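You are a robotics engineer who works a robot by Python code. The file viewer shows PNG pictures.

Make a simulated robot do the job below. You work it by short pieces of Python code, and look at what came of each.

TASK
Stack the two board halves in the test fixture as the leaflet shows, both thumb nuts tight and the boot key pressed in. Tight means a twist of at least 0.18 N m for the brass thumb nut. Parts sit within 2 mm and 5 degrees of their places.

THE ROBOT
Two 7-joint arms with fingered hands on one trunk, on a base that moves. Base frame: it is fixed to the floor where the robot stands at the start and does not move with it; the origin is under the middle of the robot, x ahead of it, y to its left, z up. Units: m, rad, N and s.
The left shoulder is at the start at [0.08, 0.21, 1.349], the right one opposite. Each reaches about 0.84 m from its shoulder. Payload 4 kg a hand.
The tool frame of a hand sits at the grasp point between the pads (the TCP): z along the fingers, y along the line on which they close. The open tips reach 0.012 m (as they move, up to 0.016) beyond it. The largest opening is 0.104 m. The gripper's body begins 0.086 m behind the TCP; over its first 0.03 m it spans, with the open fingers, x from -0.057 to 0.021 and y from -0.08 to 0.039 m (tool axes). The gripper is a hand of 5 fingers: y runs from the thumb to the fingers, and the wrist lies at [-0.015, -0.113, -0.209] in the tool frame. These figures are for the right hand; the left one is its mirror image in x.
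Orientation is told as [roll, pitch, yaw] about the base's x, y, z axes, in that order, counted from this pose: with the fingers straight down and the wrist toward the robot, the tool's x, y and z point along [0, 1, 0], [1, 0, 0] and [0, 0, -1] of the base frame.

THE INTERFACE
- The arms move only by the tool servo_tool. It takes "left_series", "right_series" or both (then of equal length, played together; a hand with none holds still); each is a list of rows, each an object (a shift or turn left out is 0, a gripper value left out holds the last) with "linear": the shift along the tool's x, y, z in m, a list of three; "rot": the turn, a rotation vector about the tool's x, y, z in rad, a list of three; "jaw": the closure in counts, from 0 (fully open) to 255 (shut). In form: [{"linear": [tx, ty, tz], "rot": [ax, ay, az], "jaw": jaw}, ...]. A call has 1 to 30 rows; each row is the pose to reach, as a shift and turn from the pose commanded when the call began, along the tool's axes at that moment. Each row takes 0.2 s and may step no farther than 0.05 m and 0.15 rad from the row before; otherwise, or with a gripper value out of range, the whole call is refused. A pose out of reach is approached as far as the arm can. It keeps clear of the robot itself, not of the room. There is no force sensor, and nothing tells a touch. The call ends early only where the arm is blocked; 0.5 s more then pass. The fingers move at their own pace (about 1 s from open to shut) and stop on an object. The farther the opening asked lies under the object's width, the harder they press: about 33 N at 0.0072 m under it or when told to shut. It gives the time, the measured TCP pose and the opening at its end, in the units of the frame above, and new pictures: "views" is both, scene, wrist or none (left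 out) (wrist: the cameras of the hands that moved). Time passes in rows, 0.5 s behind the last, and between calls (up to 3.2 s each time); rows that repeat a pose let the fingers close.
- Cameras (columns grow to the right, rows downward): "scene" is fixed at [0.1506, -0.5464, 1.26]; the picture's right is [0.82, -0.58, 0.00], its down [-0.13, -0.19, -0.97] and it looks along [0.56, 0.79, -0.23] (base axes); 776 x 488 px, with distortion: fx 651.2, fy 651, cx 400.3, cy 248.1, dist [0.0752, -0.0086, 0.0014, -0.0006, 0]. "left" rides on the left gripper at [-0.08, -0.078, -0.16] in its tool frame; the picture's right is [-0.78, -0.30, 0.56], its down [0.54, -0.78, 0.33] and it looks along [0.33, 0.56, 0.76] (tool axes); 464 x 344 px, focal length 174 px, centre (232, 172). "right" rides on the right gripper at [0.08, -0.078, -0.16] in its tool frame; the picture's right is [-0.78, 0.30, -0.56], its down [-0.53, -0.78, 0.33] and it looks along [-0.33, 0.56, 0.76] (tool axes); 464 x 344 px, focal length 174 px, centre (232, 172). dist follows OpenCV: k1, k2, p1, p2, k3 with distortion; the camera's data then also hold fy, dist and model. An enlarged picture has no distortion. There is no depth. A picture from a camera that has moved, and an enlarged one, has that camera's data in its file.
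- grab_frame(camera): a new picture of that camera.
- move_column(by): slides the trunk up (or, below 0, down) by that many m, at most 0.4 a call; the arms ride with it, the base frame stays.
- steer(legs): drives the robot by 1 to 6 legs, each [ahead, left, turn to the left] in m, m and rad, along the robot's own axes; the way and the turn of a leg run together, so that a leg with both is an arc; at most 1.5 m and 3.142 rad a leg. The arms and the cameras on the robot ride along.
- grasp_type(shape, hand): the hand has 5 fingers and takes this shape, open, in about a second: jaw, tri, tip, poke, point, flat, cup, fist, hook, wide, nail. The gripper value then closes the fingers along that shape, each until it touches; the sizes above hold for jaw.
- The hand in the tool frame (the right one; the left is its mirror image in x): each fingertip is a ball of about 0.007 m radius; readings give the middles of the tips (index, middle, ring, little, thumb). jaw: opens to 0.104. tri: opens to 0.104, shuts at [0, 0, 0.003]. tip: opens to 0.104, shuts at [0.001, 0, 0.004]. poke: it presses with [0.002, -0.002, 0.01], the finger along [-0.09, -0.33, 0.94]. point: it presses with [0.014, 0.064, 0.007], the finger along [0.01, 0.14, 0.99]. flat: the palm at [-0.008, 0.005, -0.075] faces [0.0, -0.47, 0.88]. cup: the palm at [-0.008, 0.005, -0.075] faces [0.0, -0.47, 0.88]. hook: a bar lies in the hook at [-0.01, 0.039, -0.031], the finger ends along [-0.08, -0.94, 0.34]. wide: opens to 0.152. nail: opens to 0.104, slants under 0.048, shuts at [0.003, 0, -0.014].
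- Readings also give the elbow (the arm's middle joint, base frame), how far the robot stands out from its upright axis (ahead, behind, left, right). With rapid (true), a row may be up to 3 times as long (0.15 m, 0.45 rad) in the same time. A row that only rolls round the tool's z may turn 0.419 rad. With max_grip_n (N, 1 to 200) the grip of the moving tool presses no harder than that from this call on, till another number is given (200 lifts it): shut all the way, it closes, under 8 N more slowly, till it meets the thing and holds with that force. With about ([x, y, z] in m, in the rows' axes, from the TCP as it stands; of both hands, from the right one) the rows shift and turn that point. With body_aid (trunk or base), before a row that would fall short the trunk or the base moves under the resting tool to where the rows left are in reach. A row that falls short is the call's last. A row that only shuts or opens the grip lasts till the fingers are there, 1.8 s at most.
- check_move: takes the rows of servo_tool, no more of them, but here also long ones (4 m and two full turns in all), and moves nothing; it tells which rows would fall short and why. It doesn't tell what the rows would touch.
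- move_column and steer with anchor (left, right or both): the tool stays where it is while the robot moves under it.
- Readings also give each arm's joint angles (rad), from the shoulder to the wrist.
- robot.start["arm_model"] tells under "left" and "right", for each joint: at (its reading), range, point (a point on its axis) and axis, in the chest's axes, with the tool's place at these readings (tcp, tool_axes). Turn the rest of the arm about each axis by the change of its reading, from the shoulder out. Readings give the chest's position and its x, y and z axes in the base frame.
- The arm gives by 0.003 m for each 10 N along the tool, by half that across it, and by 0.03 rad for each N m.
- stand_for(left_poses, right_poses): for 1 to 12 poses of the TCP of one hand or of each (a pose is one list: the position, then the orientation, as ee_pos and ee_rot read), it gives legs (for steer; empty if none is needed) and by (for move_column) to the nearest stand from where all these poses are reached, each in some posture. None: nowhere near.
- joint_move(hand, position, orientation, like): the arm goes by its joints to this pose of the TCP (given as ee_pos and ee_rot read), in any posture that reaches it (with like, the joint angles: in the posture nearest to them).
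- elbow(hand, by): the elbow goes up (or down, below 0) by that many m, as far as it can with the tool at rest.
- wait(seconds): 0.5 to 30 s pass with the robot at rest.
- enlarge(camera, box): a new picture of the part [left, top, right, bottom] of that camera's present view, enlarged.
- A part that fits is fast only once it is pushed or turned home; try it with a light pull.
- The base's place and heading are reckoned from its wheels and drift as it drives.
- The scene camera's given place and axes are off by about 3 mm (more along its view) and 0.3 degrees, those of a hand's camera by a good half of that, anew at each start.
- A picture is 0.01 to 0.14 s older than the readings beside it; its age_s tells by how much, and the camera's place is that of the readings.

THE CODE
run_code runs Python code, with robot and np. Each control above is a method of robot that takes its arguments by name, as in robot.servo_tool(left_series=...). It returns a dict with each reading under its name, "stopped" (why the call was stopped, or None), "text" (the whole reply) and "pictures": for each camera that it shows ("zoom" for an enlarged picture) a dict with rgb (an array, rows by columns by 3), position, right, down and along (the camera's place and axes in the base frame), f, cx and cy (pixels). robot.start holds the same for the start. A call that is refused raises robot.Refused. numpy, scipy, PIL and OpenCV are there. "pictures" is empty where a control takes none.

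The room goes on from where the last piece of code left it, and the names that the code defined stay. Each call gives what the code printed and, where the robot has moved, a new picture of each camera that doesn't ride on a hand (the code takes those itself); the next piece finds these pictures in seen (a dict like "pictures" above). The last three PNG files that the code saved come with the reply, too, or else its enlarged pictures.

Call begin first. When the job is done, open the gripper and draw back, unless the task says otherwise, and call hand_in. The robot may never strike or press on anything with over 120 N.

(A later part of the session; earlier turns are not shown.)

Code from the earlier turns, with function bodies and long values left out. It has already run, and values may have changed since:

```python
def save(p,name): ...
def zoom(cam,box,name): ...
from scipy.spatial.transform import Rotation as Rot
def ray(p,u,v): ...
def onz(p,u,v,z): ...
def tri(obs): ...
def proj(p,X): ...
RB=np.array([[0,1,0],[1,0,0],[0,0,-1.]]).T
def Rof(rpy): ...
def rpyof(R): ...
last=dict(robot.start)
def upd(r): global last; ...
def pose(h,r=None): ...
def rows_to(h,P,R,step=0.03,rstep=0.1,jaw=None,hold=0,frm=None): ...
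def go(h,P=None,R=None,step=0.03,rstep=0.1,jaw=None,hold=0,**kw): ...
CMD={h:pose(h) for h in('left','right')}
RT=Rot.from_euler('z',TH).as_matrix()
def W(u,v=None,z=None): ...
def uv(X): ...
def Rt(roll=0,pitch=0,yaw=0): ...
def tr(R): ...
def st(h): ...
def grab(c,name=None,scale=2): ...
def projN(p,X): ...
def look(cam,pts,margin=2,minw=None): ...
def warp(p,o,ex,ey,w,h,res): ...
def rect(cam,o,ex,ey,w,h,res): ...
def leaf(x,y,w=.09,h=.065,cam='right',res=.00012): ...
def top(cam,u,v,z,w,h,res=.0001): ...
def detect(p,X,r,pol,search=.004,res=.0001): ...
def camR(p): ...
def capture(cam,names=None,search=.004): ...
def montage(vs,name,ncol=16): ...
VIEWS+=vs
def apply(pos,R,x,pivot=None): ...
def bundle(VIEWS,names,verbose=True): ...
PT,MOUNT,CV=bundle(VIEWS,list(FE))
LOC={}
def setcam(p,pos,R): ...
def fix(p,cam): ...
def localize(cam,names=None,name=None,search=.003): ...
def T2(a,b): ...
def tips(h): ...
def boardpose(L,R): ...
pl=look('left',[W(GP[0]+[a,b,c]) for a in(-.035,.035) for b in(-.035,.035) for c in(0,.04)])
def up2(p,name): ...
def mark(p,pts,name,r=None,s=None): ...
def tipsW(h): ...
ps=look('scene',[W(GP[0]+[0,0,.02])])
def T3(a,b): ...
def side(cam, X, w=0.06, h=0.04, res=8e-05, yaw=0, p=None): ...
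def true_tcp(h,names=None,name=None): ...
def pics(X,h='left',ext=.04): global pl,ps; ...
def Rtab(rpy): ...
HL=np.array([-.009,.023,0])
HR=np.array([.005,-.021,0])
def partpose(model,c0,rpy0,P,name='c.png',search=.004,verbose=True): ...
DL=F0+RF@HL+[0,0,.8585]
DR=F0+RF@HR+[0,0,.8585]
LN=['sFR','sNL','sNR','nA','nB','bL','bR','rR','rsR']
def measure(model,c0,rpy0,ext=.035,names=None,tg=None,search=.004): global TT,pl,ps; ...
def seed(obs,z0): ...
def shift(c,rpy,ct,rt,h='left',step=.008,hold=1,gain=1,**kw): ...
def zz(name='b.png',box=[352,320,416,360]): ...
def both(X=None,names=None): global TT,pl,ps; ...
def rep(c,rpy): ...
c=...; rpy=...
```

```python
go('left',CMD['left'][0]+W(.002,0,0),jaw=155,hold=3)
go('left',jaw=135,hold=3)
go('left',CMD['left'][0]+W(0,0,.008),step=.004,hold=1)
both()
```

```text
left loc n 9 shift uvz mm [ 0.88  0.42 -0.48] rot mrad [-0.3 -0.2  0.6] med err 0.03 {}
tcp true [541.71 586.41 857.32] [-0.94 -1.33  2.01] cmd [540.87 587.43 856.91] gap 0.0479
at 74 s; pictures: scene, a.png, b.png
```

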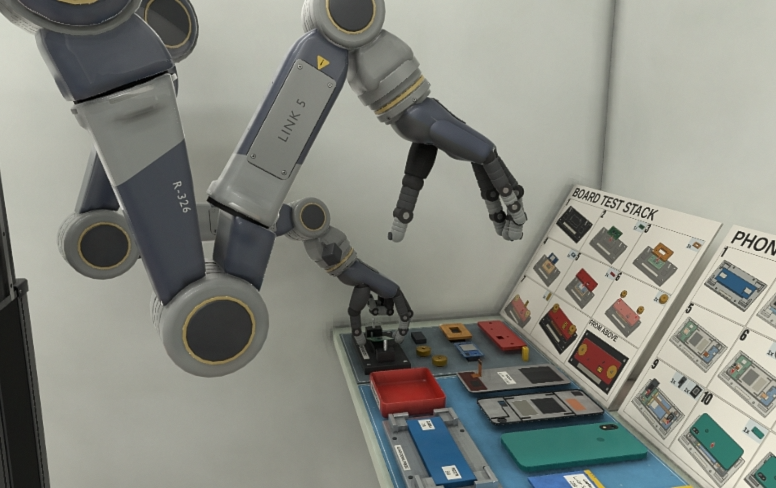

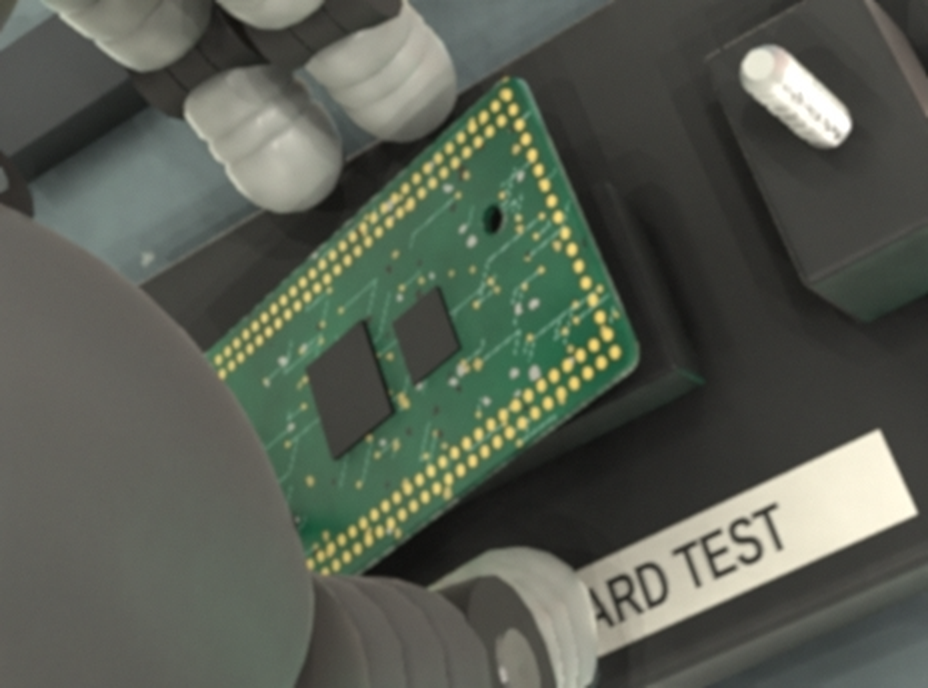

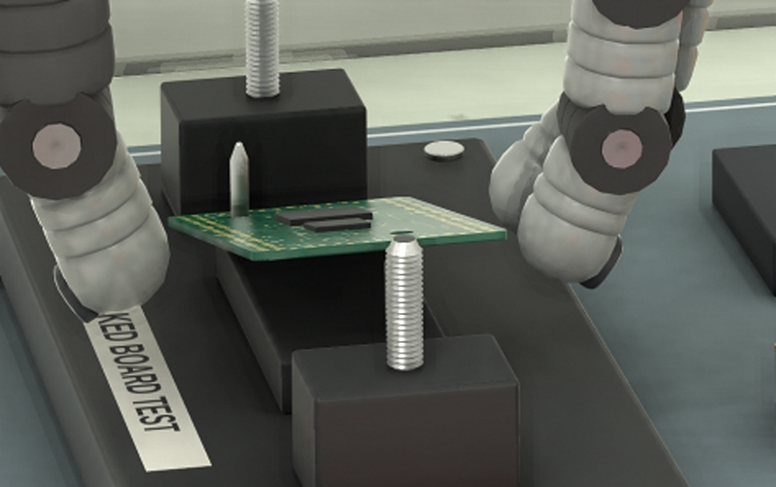

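```python
c,rpy=seed([(pl,(493,218),HR),(pl,(506,95),[.016,-.029,0]),(pl,(615,352),[-.016,-.029,0]),(ps,(507,233),[.0175,-.0305,0]),(ps,(251,253),[-.0175,-.0305,0]),(ps,(402,232),HR),(ps,(239,215),HL),(ps,(410,197),[.0175,.0305,0]),(ps,(169,218),[-.0175,.0305,0])],np.r_[541,590,860,-15,-10,0]); rep(c,rpy)
CB,RB_=c.copy(),rpy.copy()
# hand pose: tips' centres (4.5 mm below the TCP) 0.3 mm above the board's mid-plane
Rh=RT@Rtab(rpy)@RB
P=W(c+Rtab(rpy)@[0,0,-.0006+.0045+.0003])
print(uv(P),tr(Rh)); print(robot.check_move(left_series=rows_to('left',P,Rh))['text'])
```

```text
[542.29 588.92 853.22 -15.84   0.61   1.76] [0.21 0.27 0.16 0.44 0.73 0.16 0.17 0.33 0.4 ]
[  0.02   0.45 -11.46]
[1.57 2.62 0.4 ]
[0.5423 0.5901 0.8573] [-15.8384   0.6084   1.7611]
every row is in reach
left fingertips at the last pose, as now bent (base frame): [[0.753, 0.315, 0.856], [0.759, 0.331, 0.852], [0.734, 0.375, 0.905], [0.738, 0.387, 0.908], [0.696, 0.346, 0.855]]
at 74 s; pictures: scene
```

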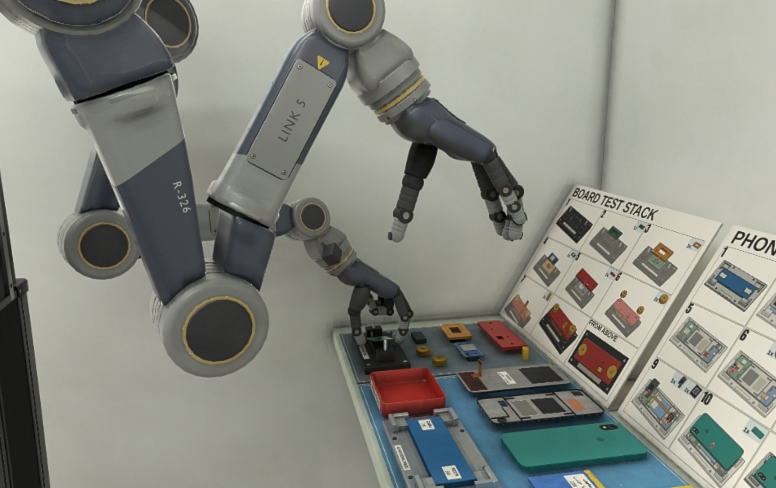

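```python
P=W(CB+Rtab(RB_)@[0,0,.0043])
go('left',P,Rh,rstep=.04,hold=1); st('left')
go('left',jaw=152,hold=2)
both()
print('tcp in board frame',Rtab(RB_).T@(uv(TT[0])-CB)*1000)
```

```text
left uvz [0.5418 0.5887 0.8586] rpy [-15.81   0.46   1.98] gap 0.048 elbow [0.165 0.505 1.055] q [0.686, -0.152, -0.161, 1.658, 0.545, -1.08, -0.559]
left loc n 9 shift uvz mm [ 0.16 -0.33 -0.67] rot mrad [-0.1  0.2  0.2] med err 0.03 {}
tcp true [541.83 588.07 857.83] [-15.82   0.47   1.99] cmd [542.3  590.09 857.36] gap 0.041
tcp in board frame [-0.5312 -2.0599  4.2057]
at 76 s; pictures: scene, a.png, b.png
```

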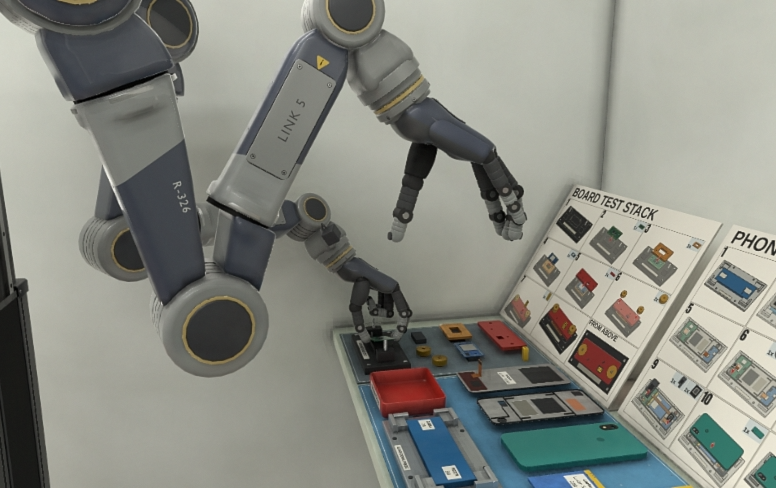

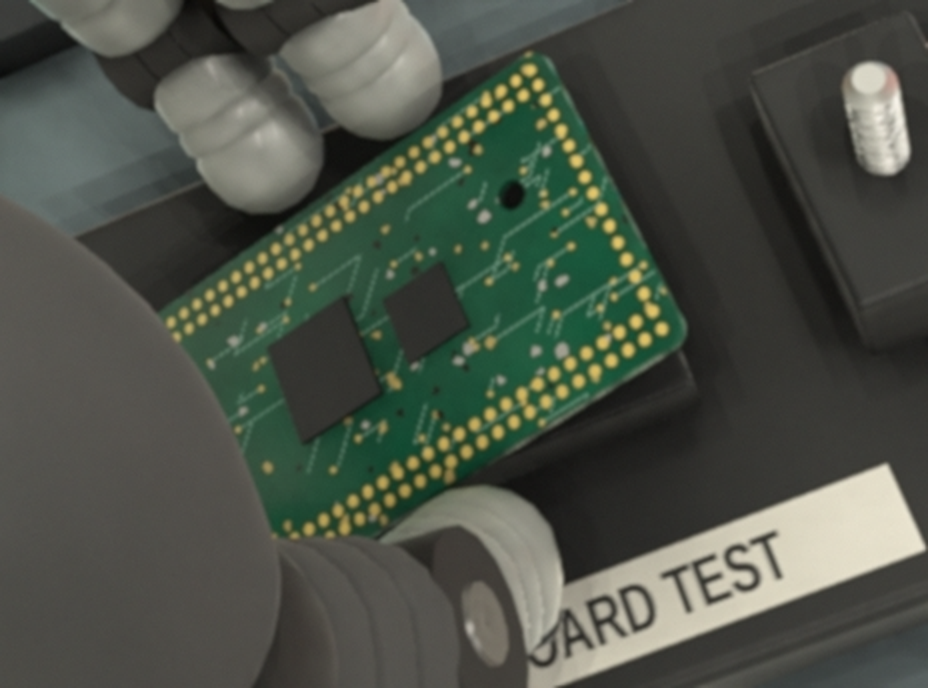

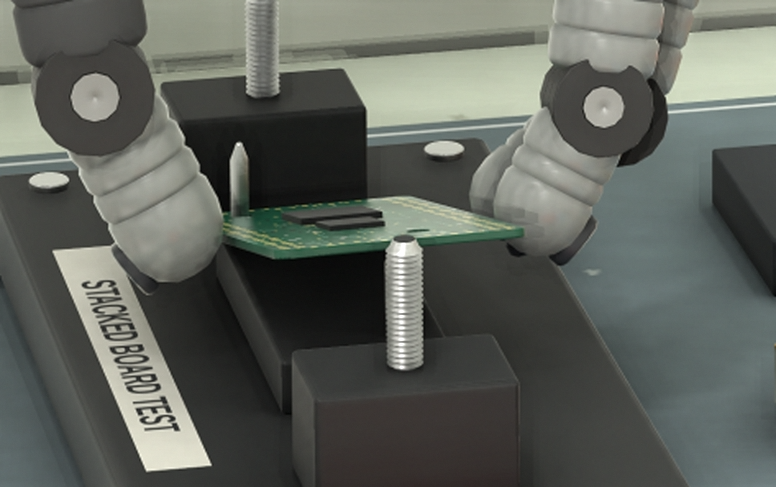

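```python
go('left',CMD['left'][0]+W(Rtab(RB_)@[0,0.0005,.0008]),hold=1)
go('left',jaw=255,max_grip_n=5); upd(robot.wait(seconds=.5))
both(); print(tips('left')[[0,1,4]])
```

```text
left loc n 9 shift uvz mm [1.38 0.39 0.18] rot mrad [-0.  -2.  -0.2] med err 0.02 {}
tcp true [545.03 589.5  857.38] [-15.82   0.4    1.97] cmd [542.28 590.79 857.99] gap 0.0287
[[ -7.7  20.8   3.5]
 [  8.   19.    3.5]
 [ -0.4 -18.6   1.8]]
at 78 s; pictures: scene, a.png, b.png
```

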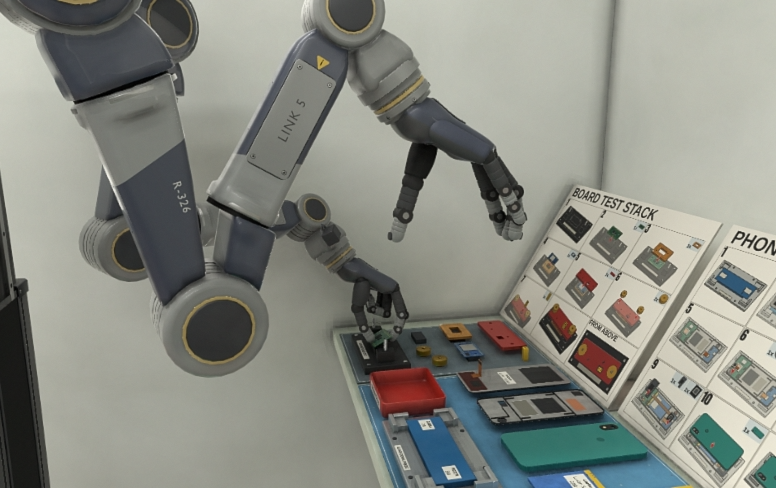

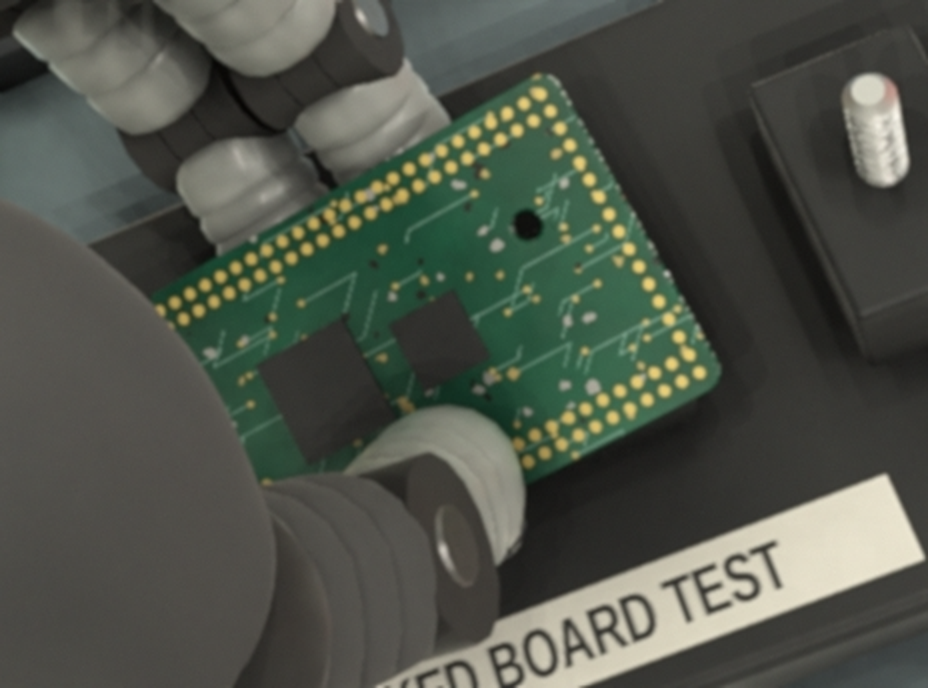

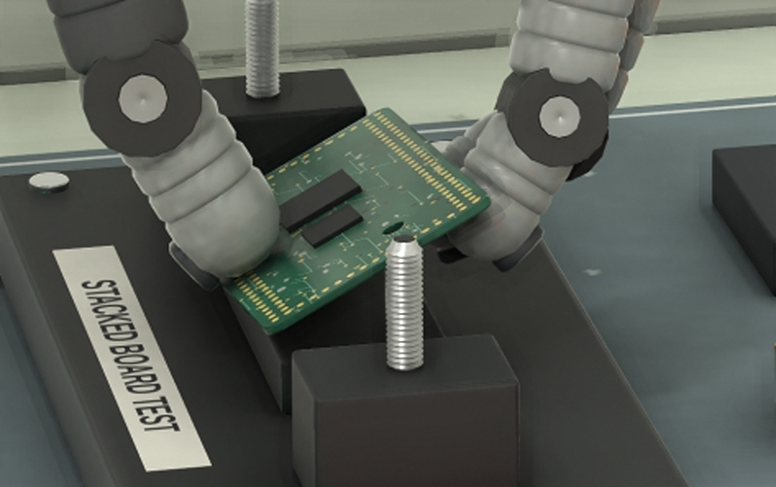

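```python
c,rpy=seed([(pl,(528,224),HR),(pl,(541,94),[.016,-.029,0]),(pl,(700,372),[-.016,-.029,0]),(ps,(489,199),[.0175,-.0305,0]),(ps,(268,329),[-.0175,-.0305,0]),(ps,(393,227),HR),(ps,(383,108),[.0175,.0305,0])],np.r_[541,590,860,-15,-10,0]); rep(c,rpy)
print('thumb',T3((447,490),(222,225)),'index',T3((385,150),(490,215)))
go('left',jaw=175,hold=2); go('left',jaw=160,hold=2); go('left',jaw=140,hold=2)
both()
```

```text
[541.02 588.53 854.74  -8.54 -25.01   6.21] [0.39 0.47 0.44 0.43 0.22 0.48 0.15]
[ -0.64   0.11 -10.66]
[0.07 1.97 1.18]
thumb (array([525.14, 585.58, 855.6 ]), [0.53, 0.53]) index (array([562.79, 580.5 , 855.77]), [0.22, 0.22])
left loc n 9 shift uvz mm [1.41 0.46 0.25] rot mrad [-0.4 -1.8 -0.1] med err 0.01 {}
tcp true [545.06 589.58 857.55] [-15.84   0.36   1.97] cmd [542.28 590.79 857.99] gap 0.0446
at 81 s; pictures: scene, a.png, b.png
```

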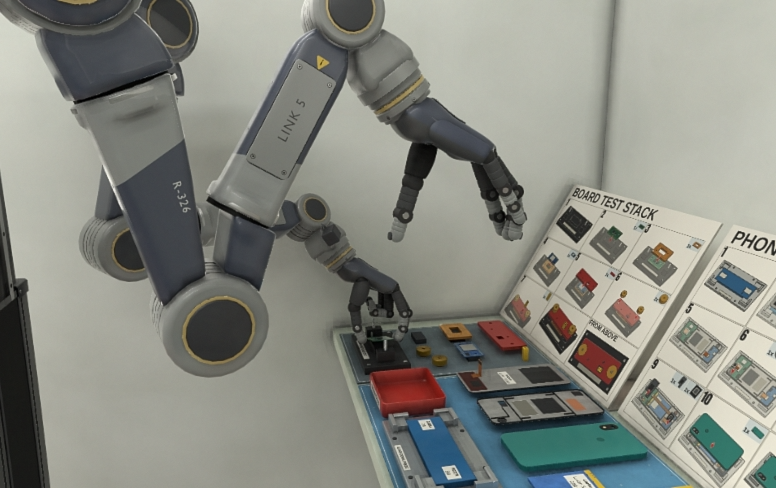

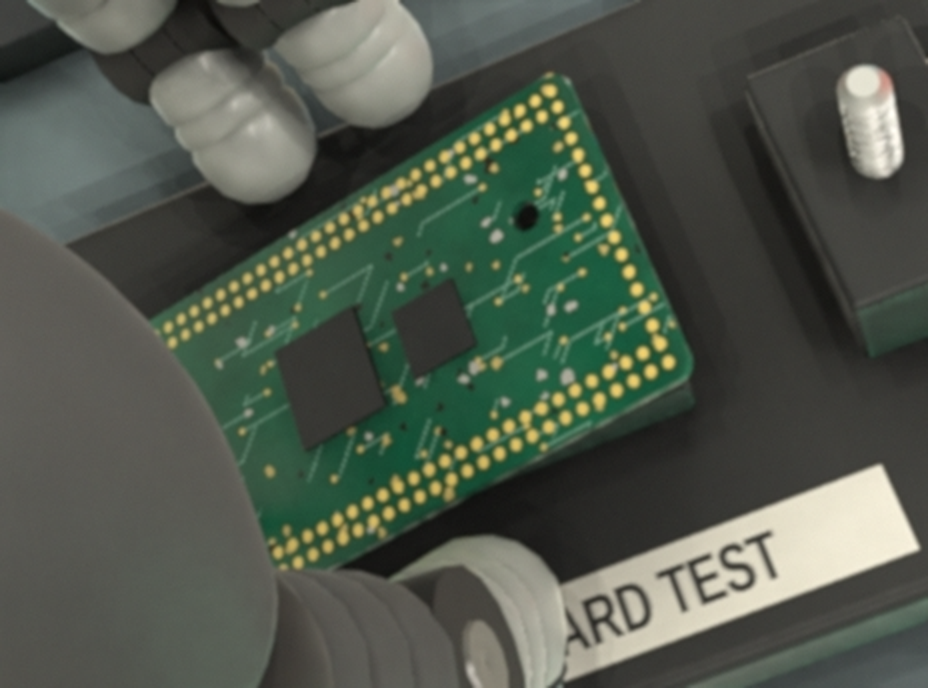

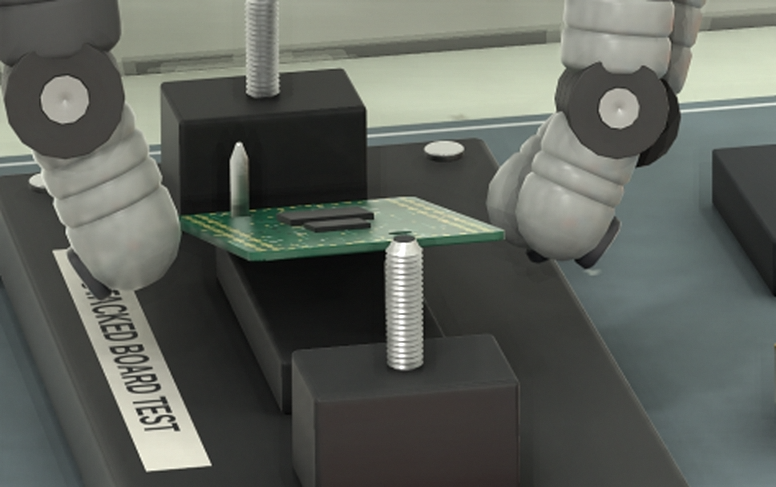

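```python
c,rpy=seed([(pl,(527,216),HR),(pl,(549,91),[.016,-.029,0]),(pl,(668,361),[-.016,-.029,0]),(ps,(504,231),[.0175,-.0305,0]),(ps,(250,253),[-.0175,-.0305,0]),(ps,(401,232),HR),(ps,(239,215),HL),(ps,(410,197),[.0175,.0305,0])],np.r_[541,590,860,-15,-10,0]); rep(c,rpy)
CB,RB_=c.copy(),rpy.copy()
def servo_true(Pt,R=None,h='left',n=4,tol=.0006,names=None,gain=.7):
    global TT
    for i in range(n):
        TT=true_tcp(h,names or LN); e=Pt-TT[0]; print('err',(uv(e)*1000).round(2))
        if np.abs(uv(e)).max()<tol: break
        if i<n-1: go(h,CMD[h][0]+gain*e,R,hold=2)
Rh=RT@Rtab(rpy)@RB
P=W(CB+Rtab(RB_)@[0,0.001,.0026])
go('left',P+[0,0,-.0003],Rh,hold=2)
servo_true(P)
both()
```

```text
[542.19 588.76 853.35 -15.85   0.48   1.28] [0.19 0.22 0.11 0.21 0.52 0.21 0.2  0.13]
[  0.12   0.38 -11.36]
[1.3  2.42 0.54]
left loc n 9 shift uvz mm [ 0.39  1.33 -0.02] rot mrad [ 0.4 -0.9  0.9] med err 0.03 {}
err [-0.91  0.82 -0.6 ]
left loc n 9 shift uvz mm [-0.25  1.02 -0.98] rot mrad [-0.6  0.2  0.7] med err 0.03 {}
err [ 1.04 -0.71  1.65]
left loc n 9 shift uvz mm [1.02 0.74 0.35] rot mrad [0.1 0.  0.7] med err 0.02 {}
err [-1.13  0.17 -0.87]
left loc n 9 shift uvz mm [ 1.41  0.75 -0.22] rot mrad [ 0.3 -2.2 -0.7] med err 0.03 {}
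err [-0.46 -0.59 -1.5 ]
left loc n 9 shift uvz mm [ 1.41  0.75 -0.22] rot mrad [ 0.2 -2.2 -0.7] med err 0.03 {}
tcp true [542.63 591.03 857.08] [-15.92   0.39   1.43] cmd [541.48 590.63 855.4 ] gap 0.0446
at 84 s; pictures: scene, a.png, b.png
```

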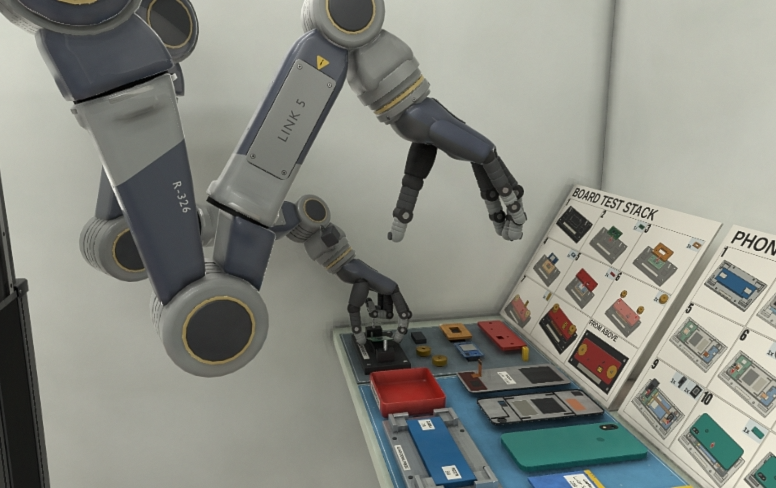

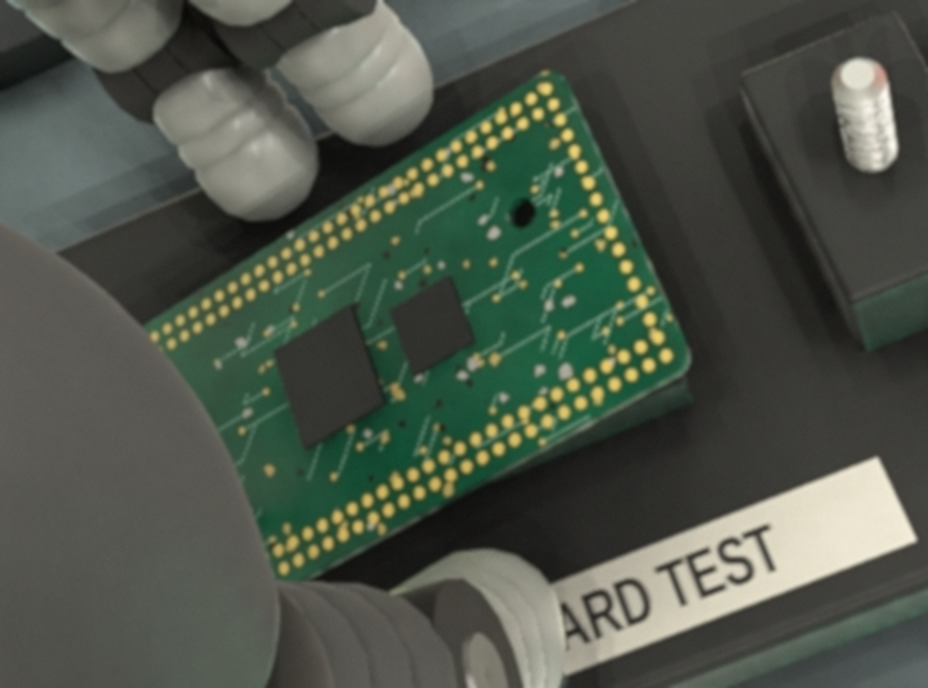

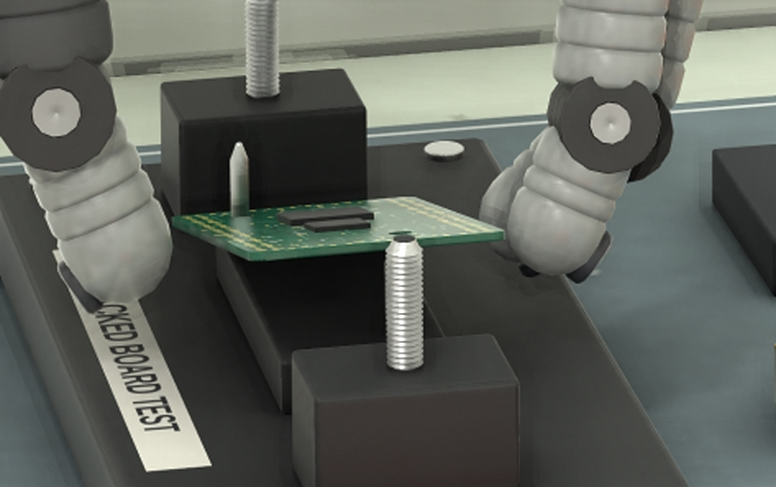

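```python
r=robot.grab_frame(camera='left'); print(r.keys()); print(r['text'])
p=r['pictures']['left']; P_,R_=pose('left'); print(R_.T@(p['position']-P_)*1000, Rot.from_matrix(R_.T@camR(p)).as_rotvec())
for v in VIEWS:
    if v['cam']=='left':
        P_,R_=v['tcp']; print(R_.T@(v['pos']-P_)*1000,Rot.from_matrix(R_.T@v['R']).as_rotvec())
for i in range(3):
    r=upd(robot.wait(seconds=.5)); p=grab('left'); P_,R_=pose('left'); print(uv(P_)*1000,uv(p['position'])*1000,R_.T@(p['position']-P_)*1000)
```

```text
dict_keys(['stopped', 'text', 'taken', 'pictures'])
taken
[ -80.2889  -77.7652 -158.665 ] [-0.6728 -0.6702 -2.5077]
[ -80.4606  -77.9004 -158.8418] [-0.6727 -0.6707 -2.5081]
[ -79.9139  -76.3934 -160.4917] [-0.6728 -0.6721 -2.5046]
[ -81.4265  -79.5796 -160.9645] [-0.6733 -0.6726 -2.5067]
[ -79.6788  -76.4052 -159.8854] [-0.6755 -0.6722 -2.5074]
[ -79.1357  -76.8045 -160.449 ] [-0.6744 -0.6729 -2.505 ]
[541.1652 590.1421 857.2   ] [ 465.9521  554.5808 1032.6   ] [ -80.282   -77.6728 -158.7719]
[541.1652 590.1421 857.2   ] [ 465.9521  554.5808 1032.6   ] [ -80.282   -77.6728 -158.7719]
[541.2575 590.1805 857.2   ] [ 465.9521  554.5808 1032.6   ] [ -80.3164  -77.7661 -158.7612]
at 86 s; pictures: scene
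```

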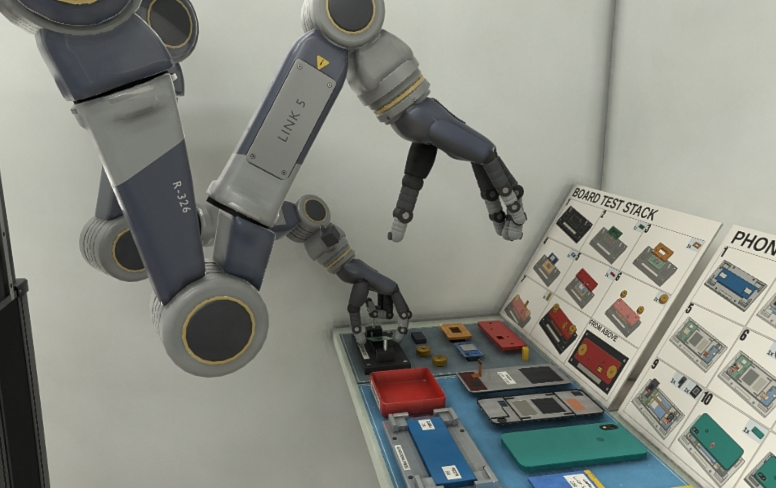

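```python
CM={}
for h in('left','right'):
    ts=[];rs=[]
    for v in VIEWS:
        if v['cam']==h: P_,R_=v['tcp']; ts.append(R_.T@(v['pos']-P_)); rs.append(R_.T@v['R'])
    t=np.array([-.08 if h=='left' else .08,-.078,-.16]); Rm=Rot.from_matrix(np.array(rs)).mean().as_matrix(); print(np.mean(ts,0))
    CM[h]=apply(t,Rm,MOUNT[h])
def true_tcp(h,names=None,name=None):
    localize(h,names,name); p,R=LOC[h][2:]; Rt_=R@CM[h][1].T
    return p-Rt_@CM[h][0],Rt_
def rel():
    global TT
    TT=true_tcp('left',LN); print('true-cmd',(uv(TT[0]-CMD['left'][0])*1000).round(2),np.degrees(uv(Rot.from_matrix(TT[1]@CMD['left'][1].T).as_rotvec())).round(2),'in board',(Rtab(RB_).T@(uv(TT[0])-CB)*1000).round(2))
rel()
go('left',CMD['left'][0]+[0,0,.002],hold=1); rel()
go('left',CMD['left'][0]+[0,0,-.002],hold=1); rel()
```

```text
[-0.0801 -0.0774 -0.1601]
[ 0.0796 -0.0778 -0.1593]
left loc n 9 shift uvz mm [ 1.39  0.74 -0.3 ] rot mrad [ 0.6 -2.3 -0.5] med err 0.03 {}
true-cmd [ 1.07 -0.46  0.23] [-0.08  0.01  0.17] in board [0.37 0.73 2.58]
left loc n 9 shift uvz mm [ 0.8   0.64 -1.66] rot mrad [-0.1  0.1 -0.2] med err 0.03 {}
true-cmd [ 0.92 -0.88 -0.16] [-0.03 -0.02  0.17] in board [ 0.2  -0.11  4.02]
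left loc n 9 shift uvz mm [ 1.18 -0.27 -0.15] rot mrad [-0.  -1.2 -0.8] med err 0.02 {}
true-cmd [ 1.49 -0.85 -0.11] [-0.11  0.06  0.16] in board [0.79 0.43 2.15]
at 87 s; pictures: scene, 797_zoom.png, 799_zoom.png, 801_zoom.png
```

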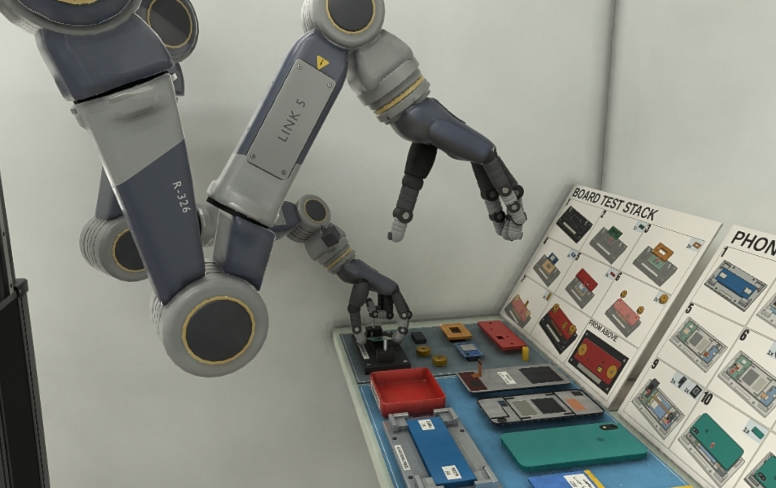

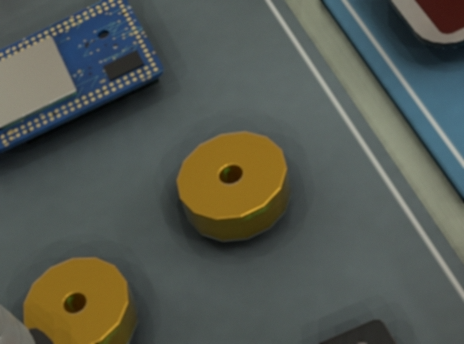

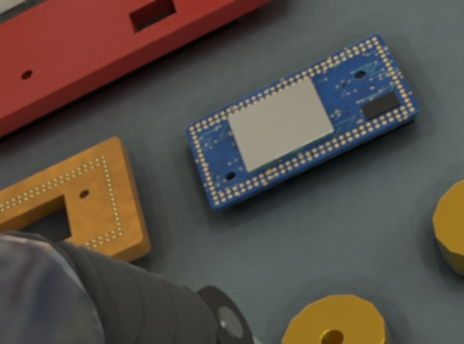

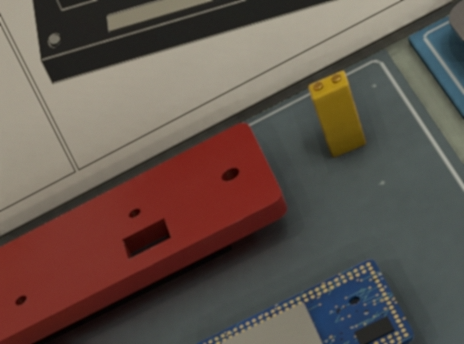

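```python
go('left',CMD['left'][0]+W(0,0,.0004),jaw=152,hold=2)
go('left',jaw=255,max_grip_n=5); upd(robot.wait(seconds=.5))
both(); print(tips('left')[[0,1,4]])
```

```text
left loc n 9 shift uvz mm [ 1.35  0.48 -1.07] rot mrad [-0.7 -1.  -0.2] med err 0.03 {}
tcp true [542.87 589.25 855.89] [-15.87   0.53   1.46] cmd [541.48 590.63 855.8 ] gap 0.024
[[ -7.8  16.7   4.7]
 [  9.3  18.8   3.1]
 [ -1.1 -18.6   3.3]]
at 89 s; pictures: scene, a.png, b.png
```

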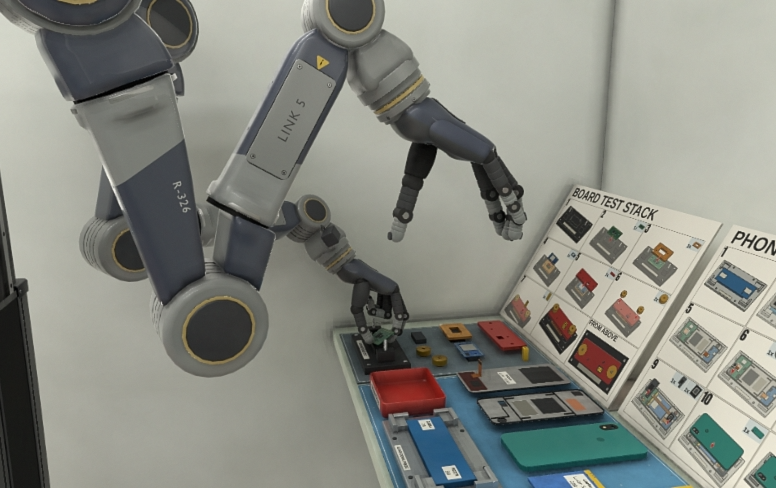

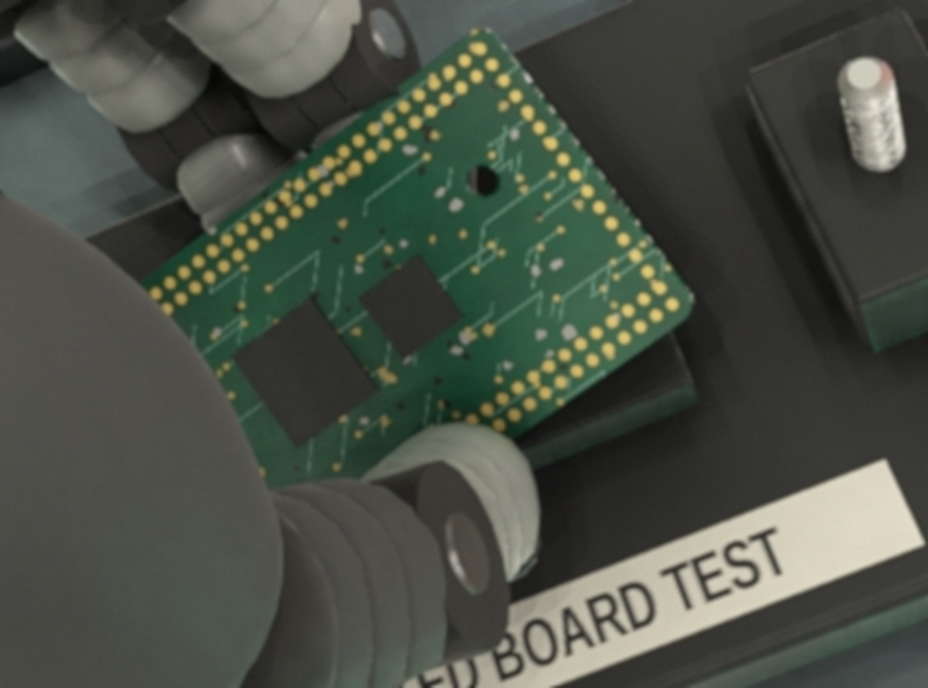

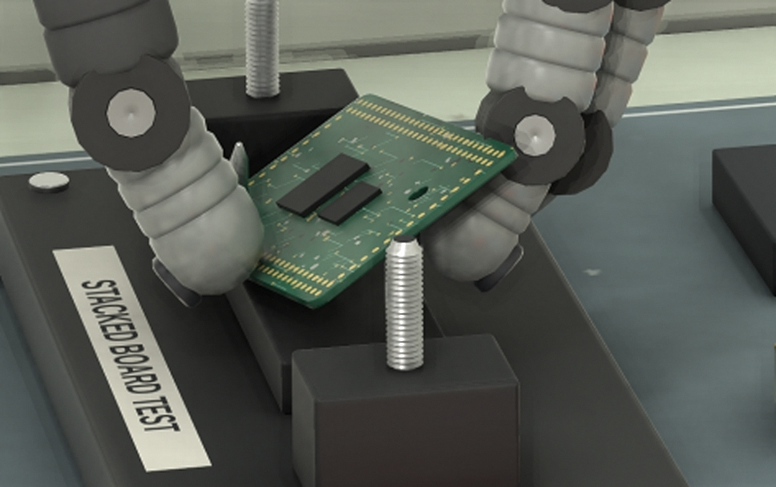

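```python
go('left',jaw=178,hold=2); go('left',jaw=162,hold=2); go('left',jaw=140,hold=2)
OFF=np.array([.0011,-.0007,0])   # true - commanded, table frame
go('left',W(np.array([.542,.589,.851])-OFF),Rt(-5,0,0),rstep=.03,hold=1)
both()
```

```text
left loc n 9 shift uvz mm [0.07 0.54 0.  ] rot mrad [ 0.2  0.1 -0.2] med err 0.04 {}
tcp true [541.28 587.9  851.78] [-4.78 -0.07  0.18] cmd [540.9 589.7 851. ] gap 0.0443
at 95 s; pictures: scene, a.png, b.png
```

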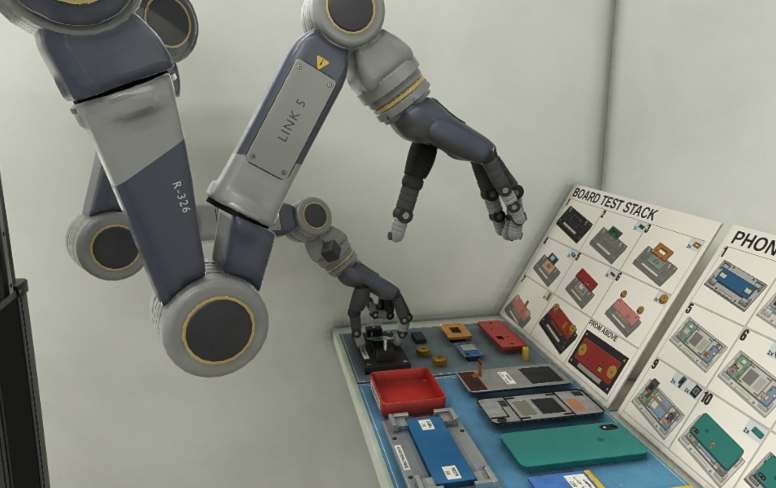

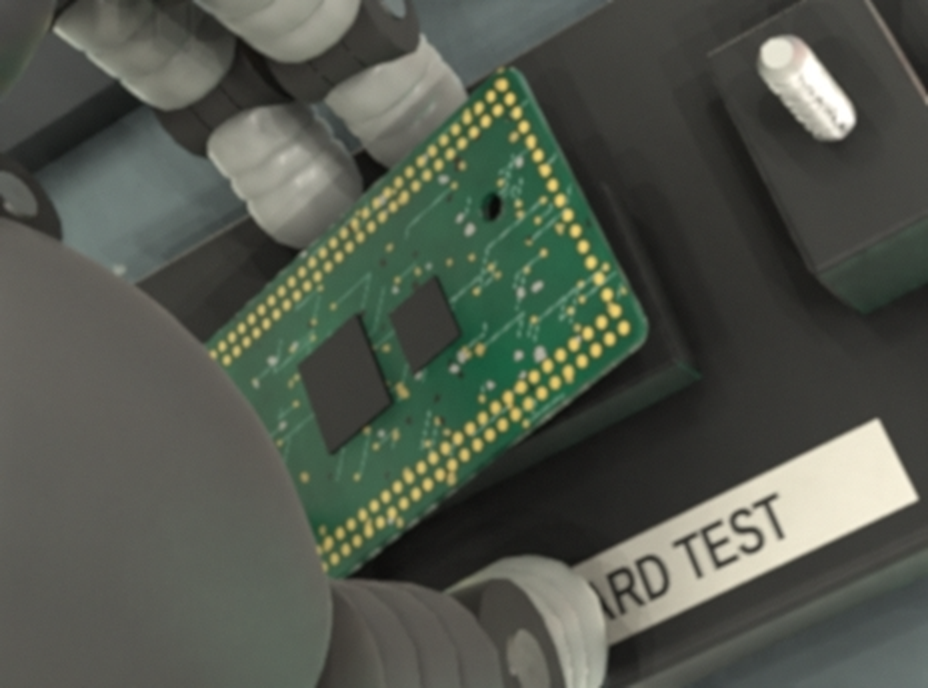

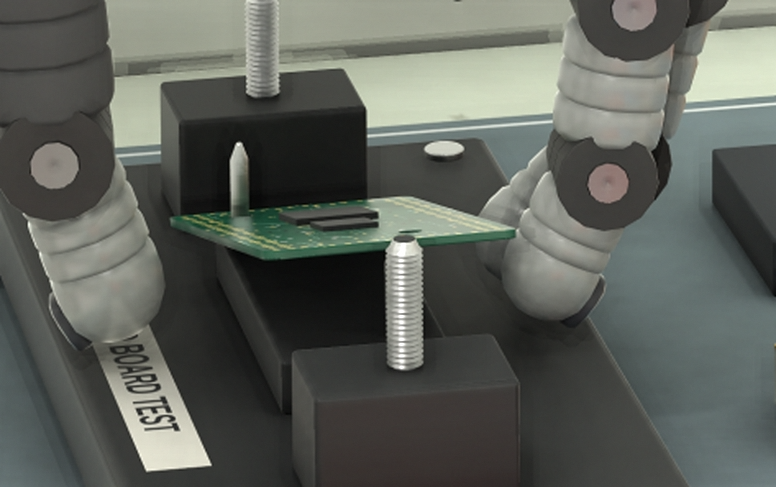

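```python
go('left',CMD['left'][0]+W(.0005,.001,0),jaw=152,hold=2); go('left',jaw=163,hold=2); go('left',jaw=174,hold=2)
both(); print(tips('left')[[0,1,4]])
```

```text
left loc n 9 shift uvz mm [-0.02 -0.03  0.81] rot mrad [-0.8 -1.   0.9] med err 0.04 {}
tcp true [541.46 589.28 852.16] [-4.85 -0.05  0.19] cmd [541.4 590.7 851. ] gap 0.0327
[[ -8.9  22.5   3.8]
 [  8.7  23.7   4.2]
 [ -0.5 -24.9   3.2]]
at 98 s; pictures: scene, a.png, b.png
```

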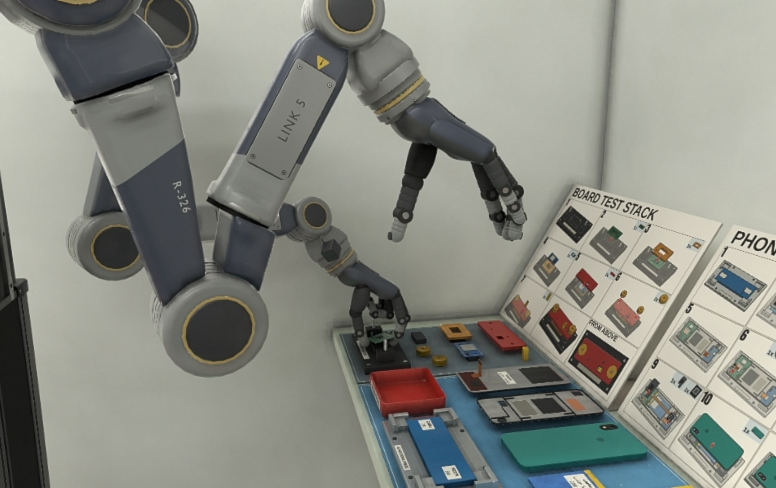

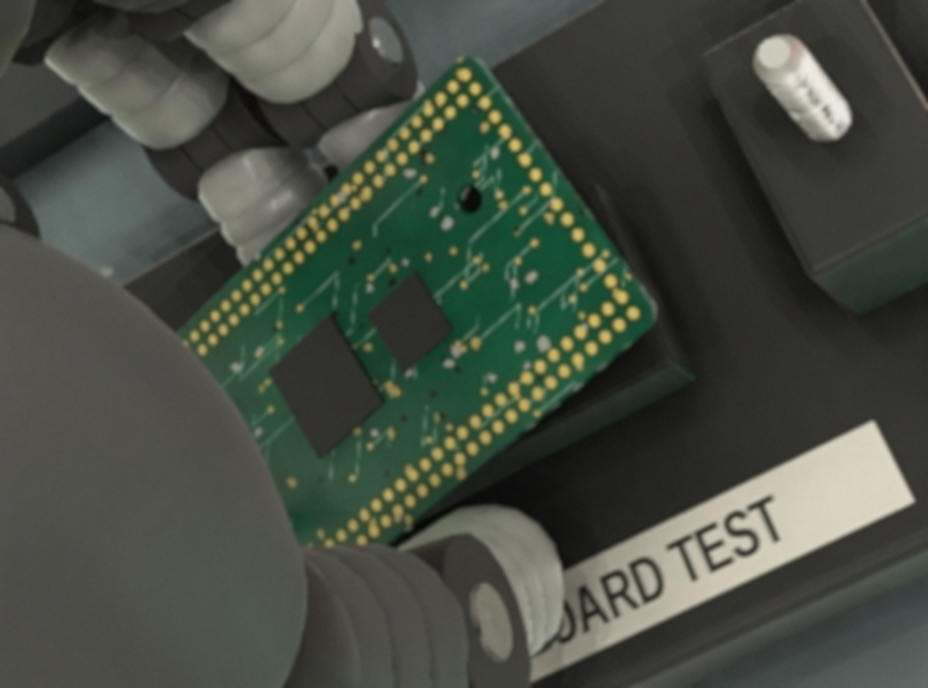

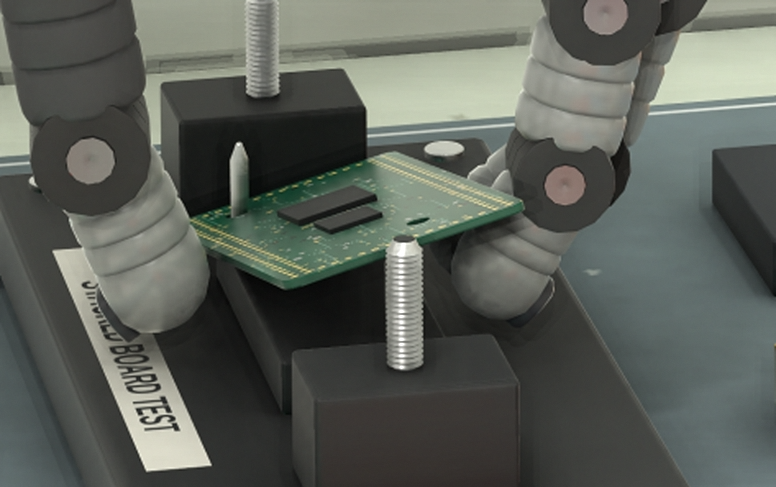

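```python
c,rpy=seed([(pl,(470,198),HR),(pl,(464,74),[.016,-.029,0]),(pl,(633,313),[-.016,-.029,0]),(ps,(523,203),[.0175,-.0305,0]),(ps,(287,283),[-.0175,-.0305,0]),(ps,(418,221),HR),(ps,(239,214),HL),(ps,(390,153),[.0175,.0305,0])],np.r_[541,590,860,-15,-10,0]); rep(c,rpy)
go('left',CMD['left'][0]+W(.003,0,-.0005),Rt(-5,0,3),step=.001,hold=2)
both()
```

```text
[543.51 589.8  854.11 -13.15 -10.79   9.07] [0.14 0.17 0.03 0.14 0.25 0.18 0.28 0.25]
[ -0.31   0.37 -11.22]
[4.3  3.98 1.24]
left loc n 9 shift uvz mm [-0.06  0.2  -0.2 ] rot mrad [-0.9  0.5  0.6] med err 0.04 {}
tcp true [545.23 589.15 852.08] [-4.89  0.14  3.22] cmd [544.4 590.7 850.5] gap 0.0336
at 99 s; pictures: scene, a.png, b.png
```

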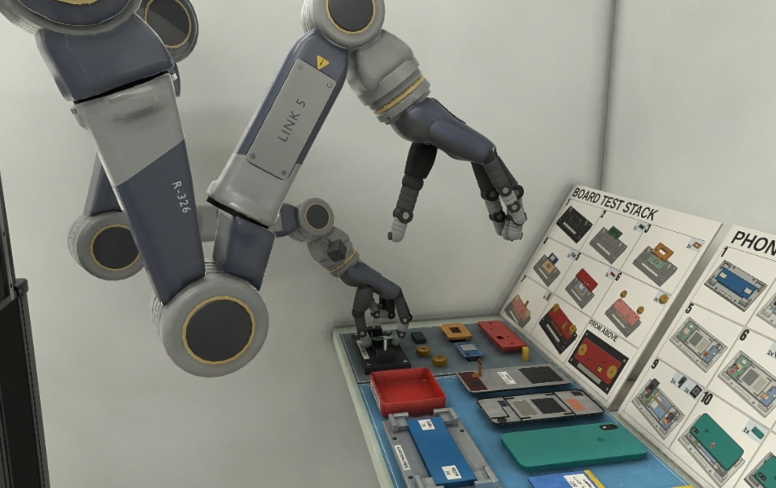

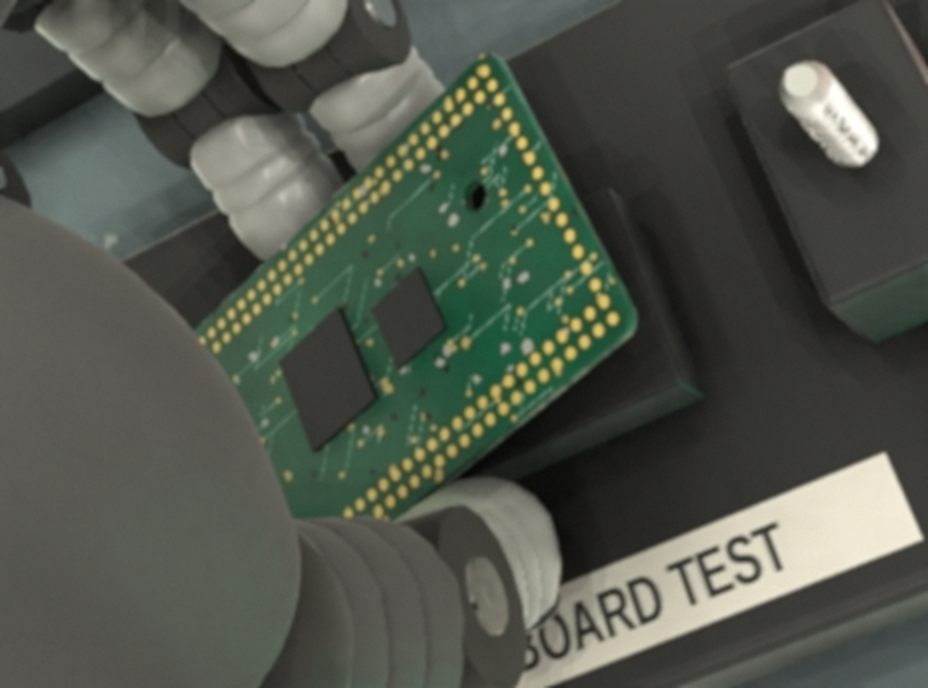

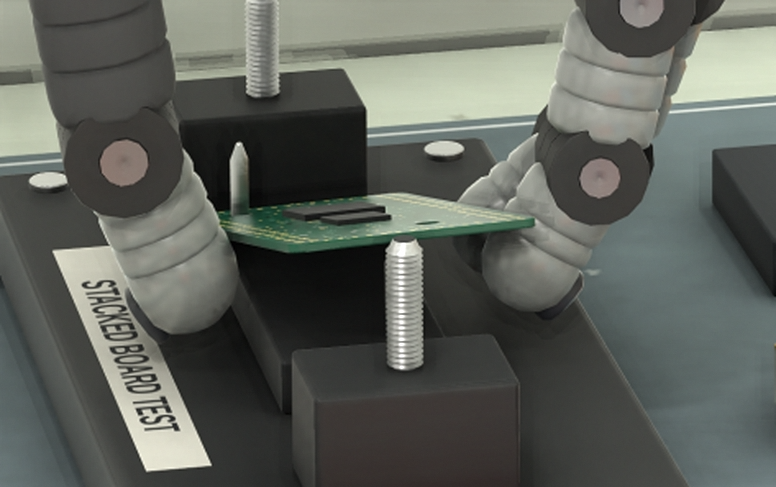

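```python
c,rpy=seed([(pl,(476,196),HR),(pl,(484,71),[.016,-.029,0]),(pl,(613,318),[-.016,-.029,0]),(ps,(534,220),[.0175,-.0305,0]),(ps,(288,249),[-.0175,-.0305,0]),(ps,(428,222),HR),(ps,(239,214),HL),(ps,(402,193),[.0175,.0305,0])],np.r_[541,590,860,-15,-10,0]); rep(c,rpy)
tw=TT[0]+np.array(last['left_fingertips'])@TT[1].T
print(tips('left')[[0,1,4]]); print([(uv(x)*1000).round(1) for x in tw[[0,1,4]]]); print([(Rtab(rpy).T@(uv(x)-c)*1000).round(1) for x in tw[[0,1,4]]])
mark(ps,tw[[0,1,4]],'b.png',.007); mark(pl,tw[[0,1,4]],'a.png',.007)
```

```text
[544.49 590.01 853.43 -16.19   0.89   6.87] [0.13 0.25 0.27 0.2  0.66 0.32 0.34 0.26]
[  0.29   0.55 -11.34]
[5.56 4.33 0.71]
[[ -8.9  22.5   3.8]
 [  8.7  23.7   4.2]
 [ -0.5 -24.9   3.2]]
[array([568.2, 581.2, 849. ]), array([568.4, 598.8, 847.1]), array([520.4, 587. , 849. ])]
[array([ 22.6, -10. ,  -7.1]), array([24.9,  7.3, -4.1]), array([-24.2,   1.2,  -4.7])]
at 99 s; pictures: b.png, a.png
```

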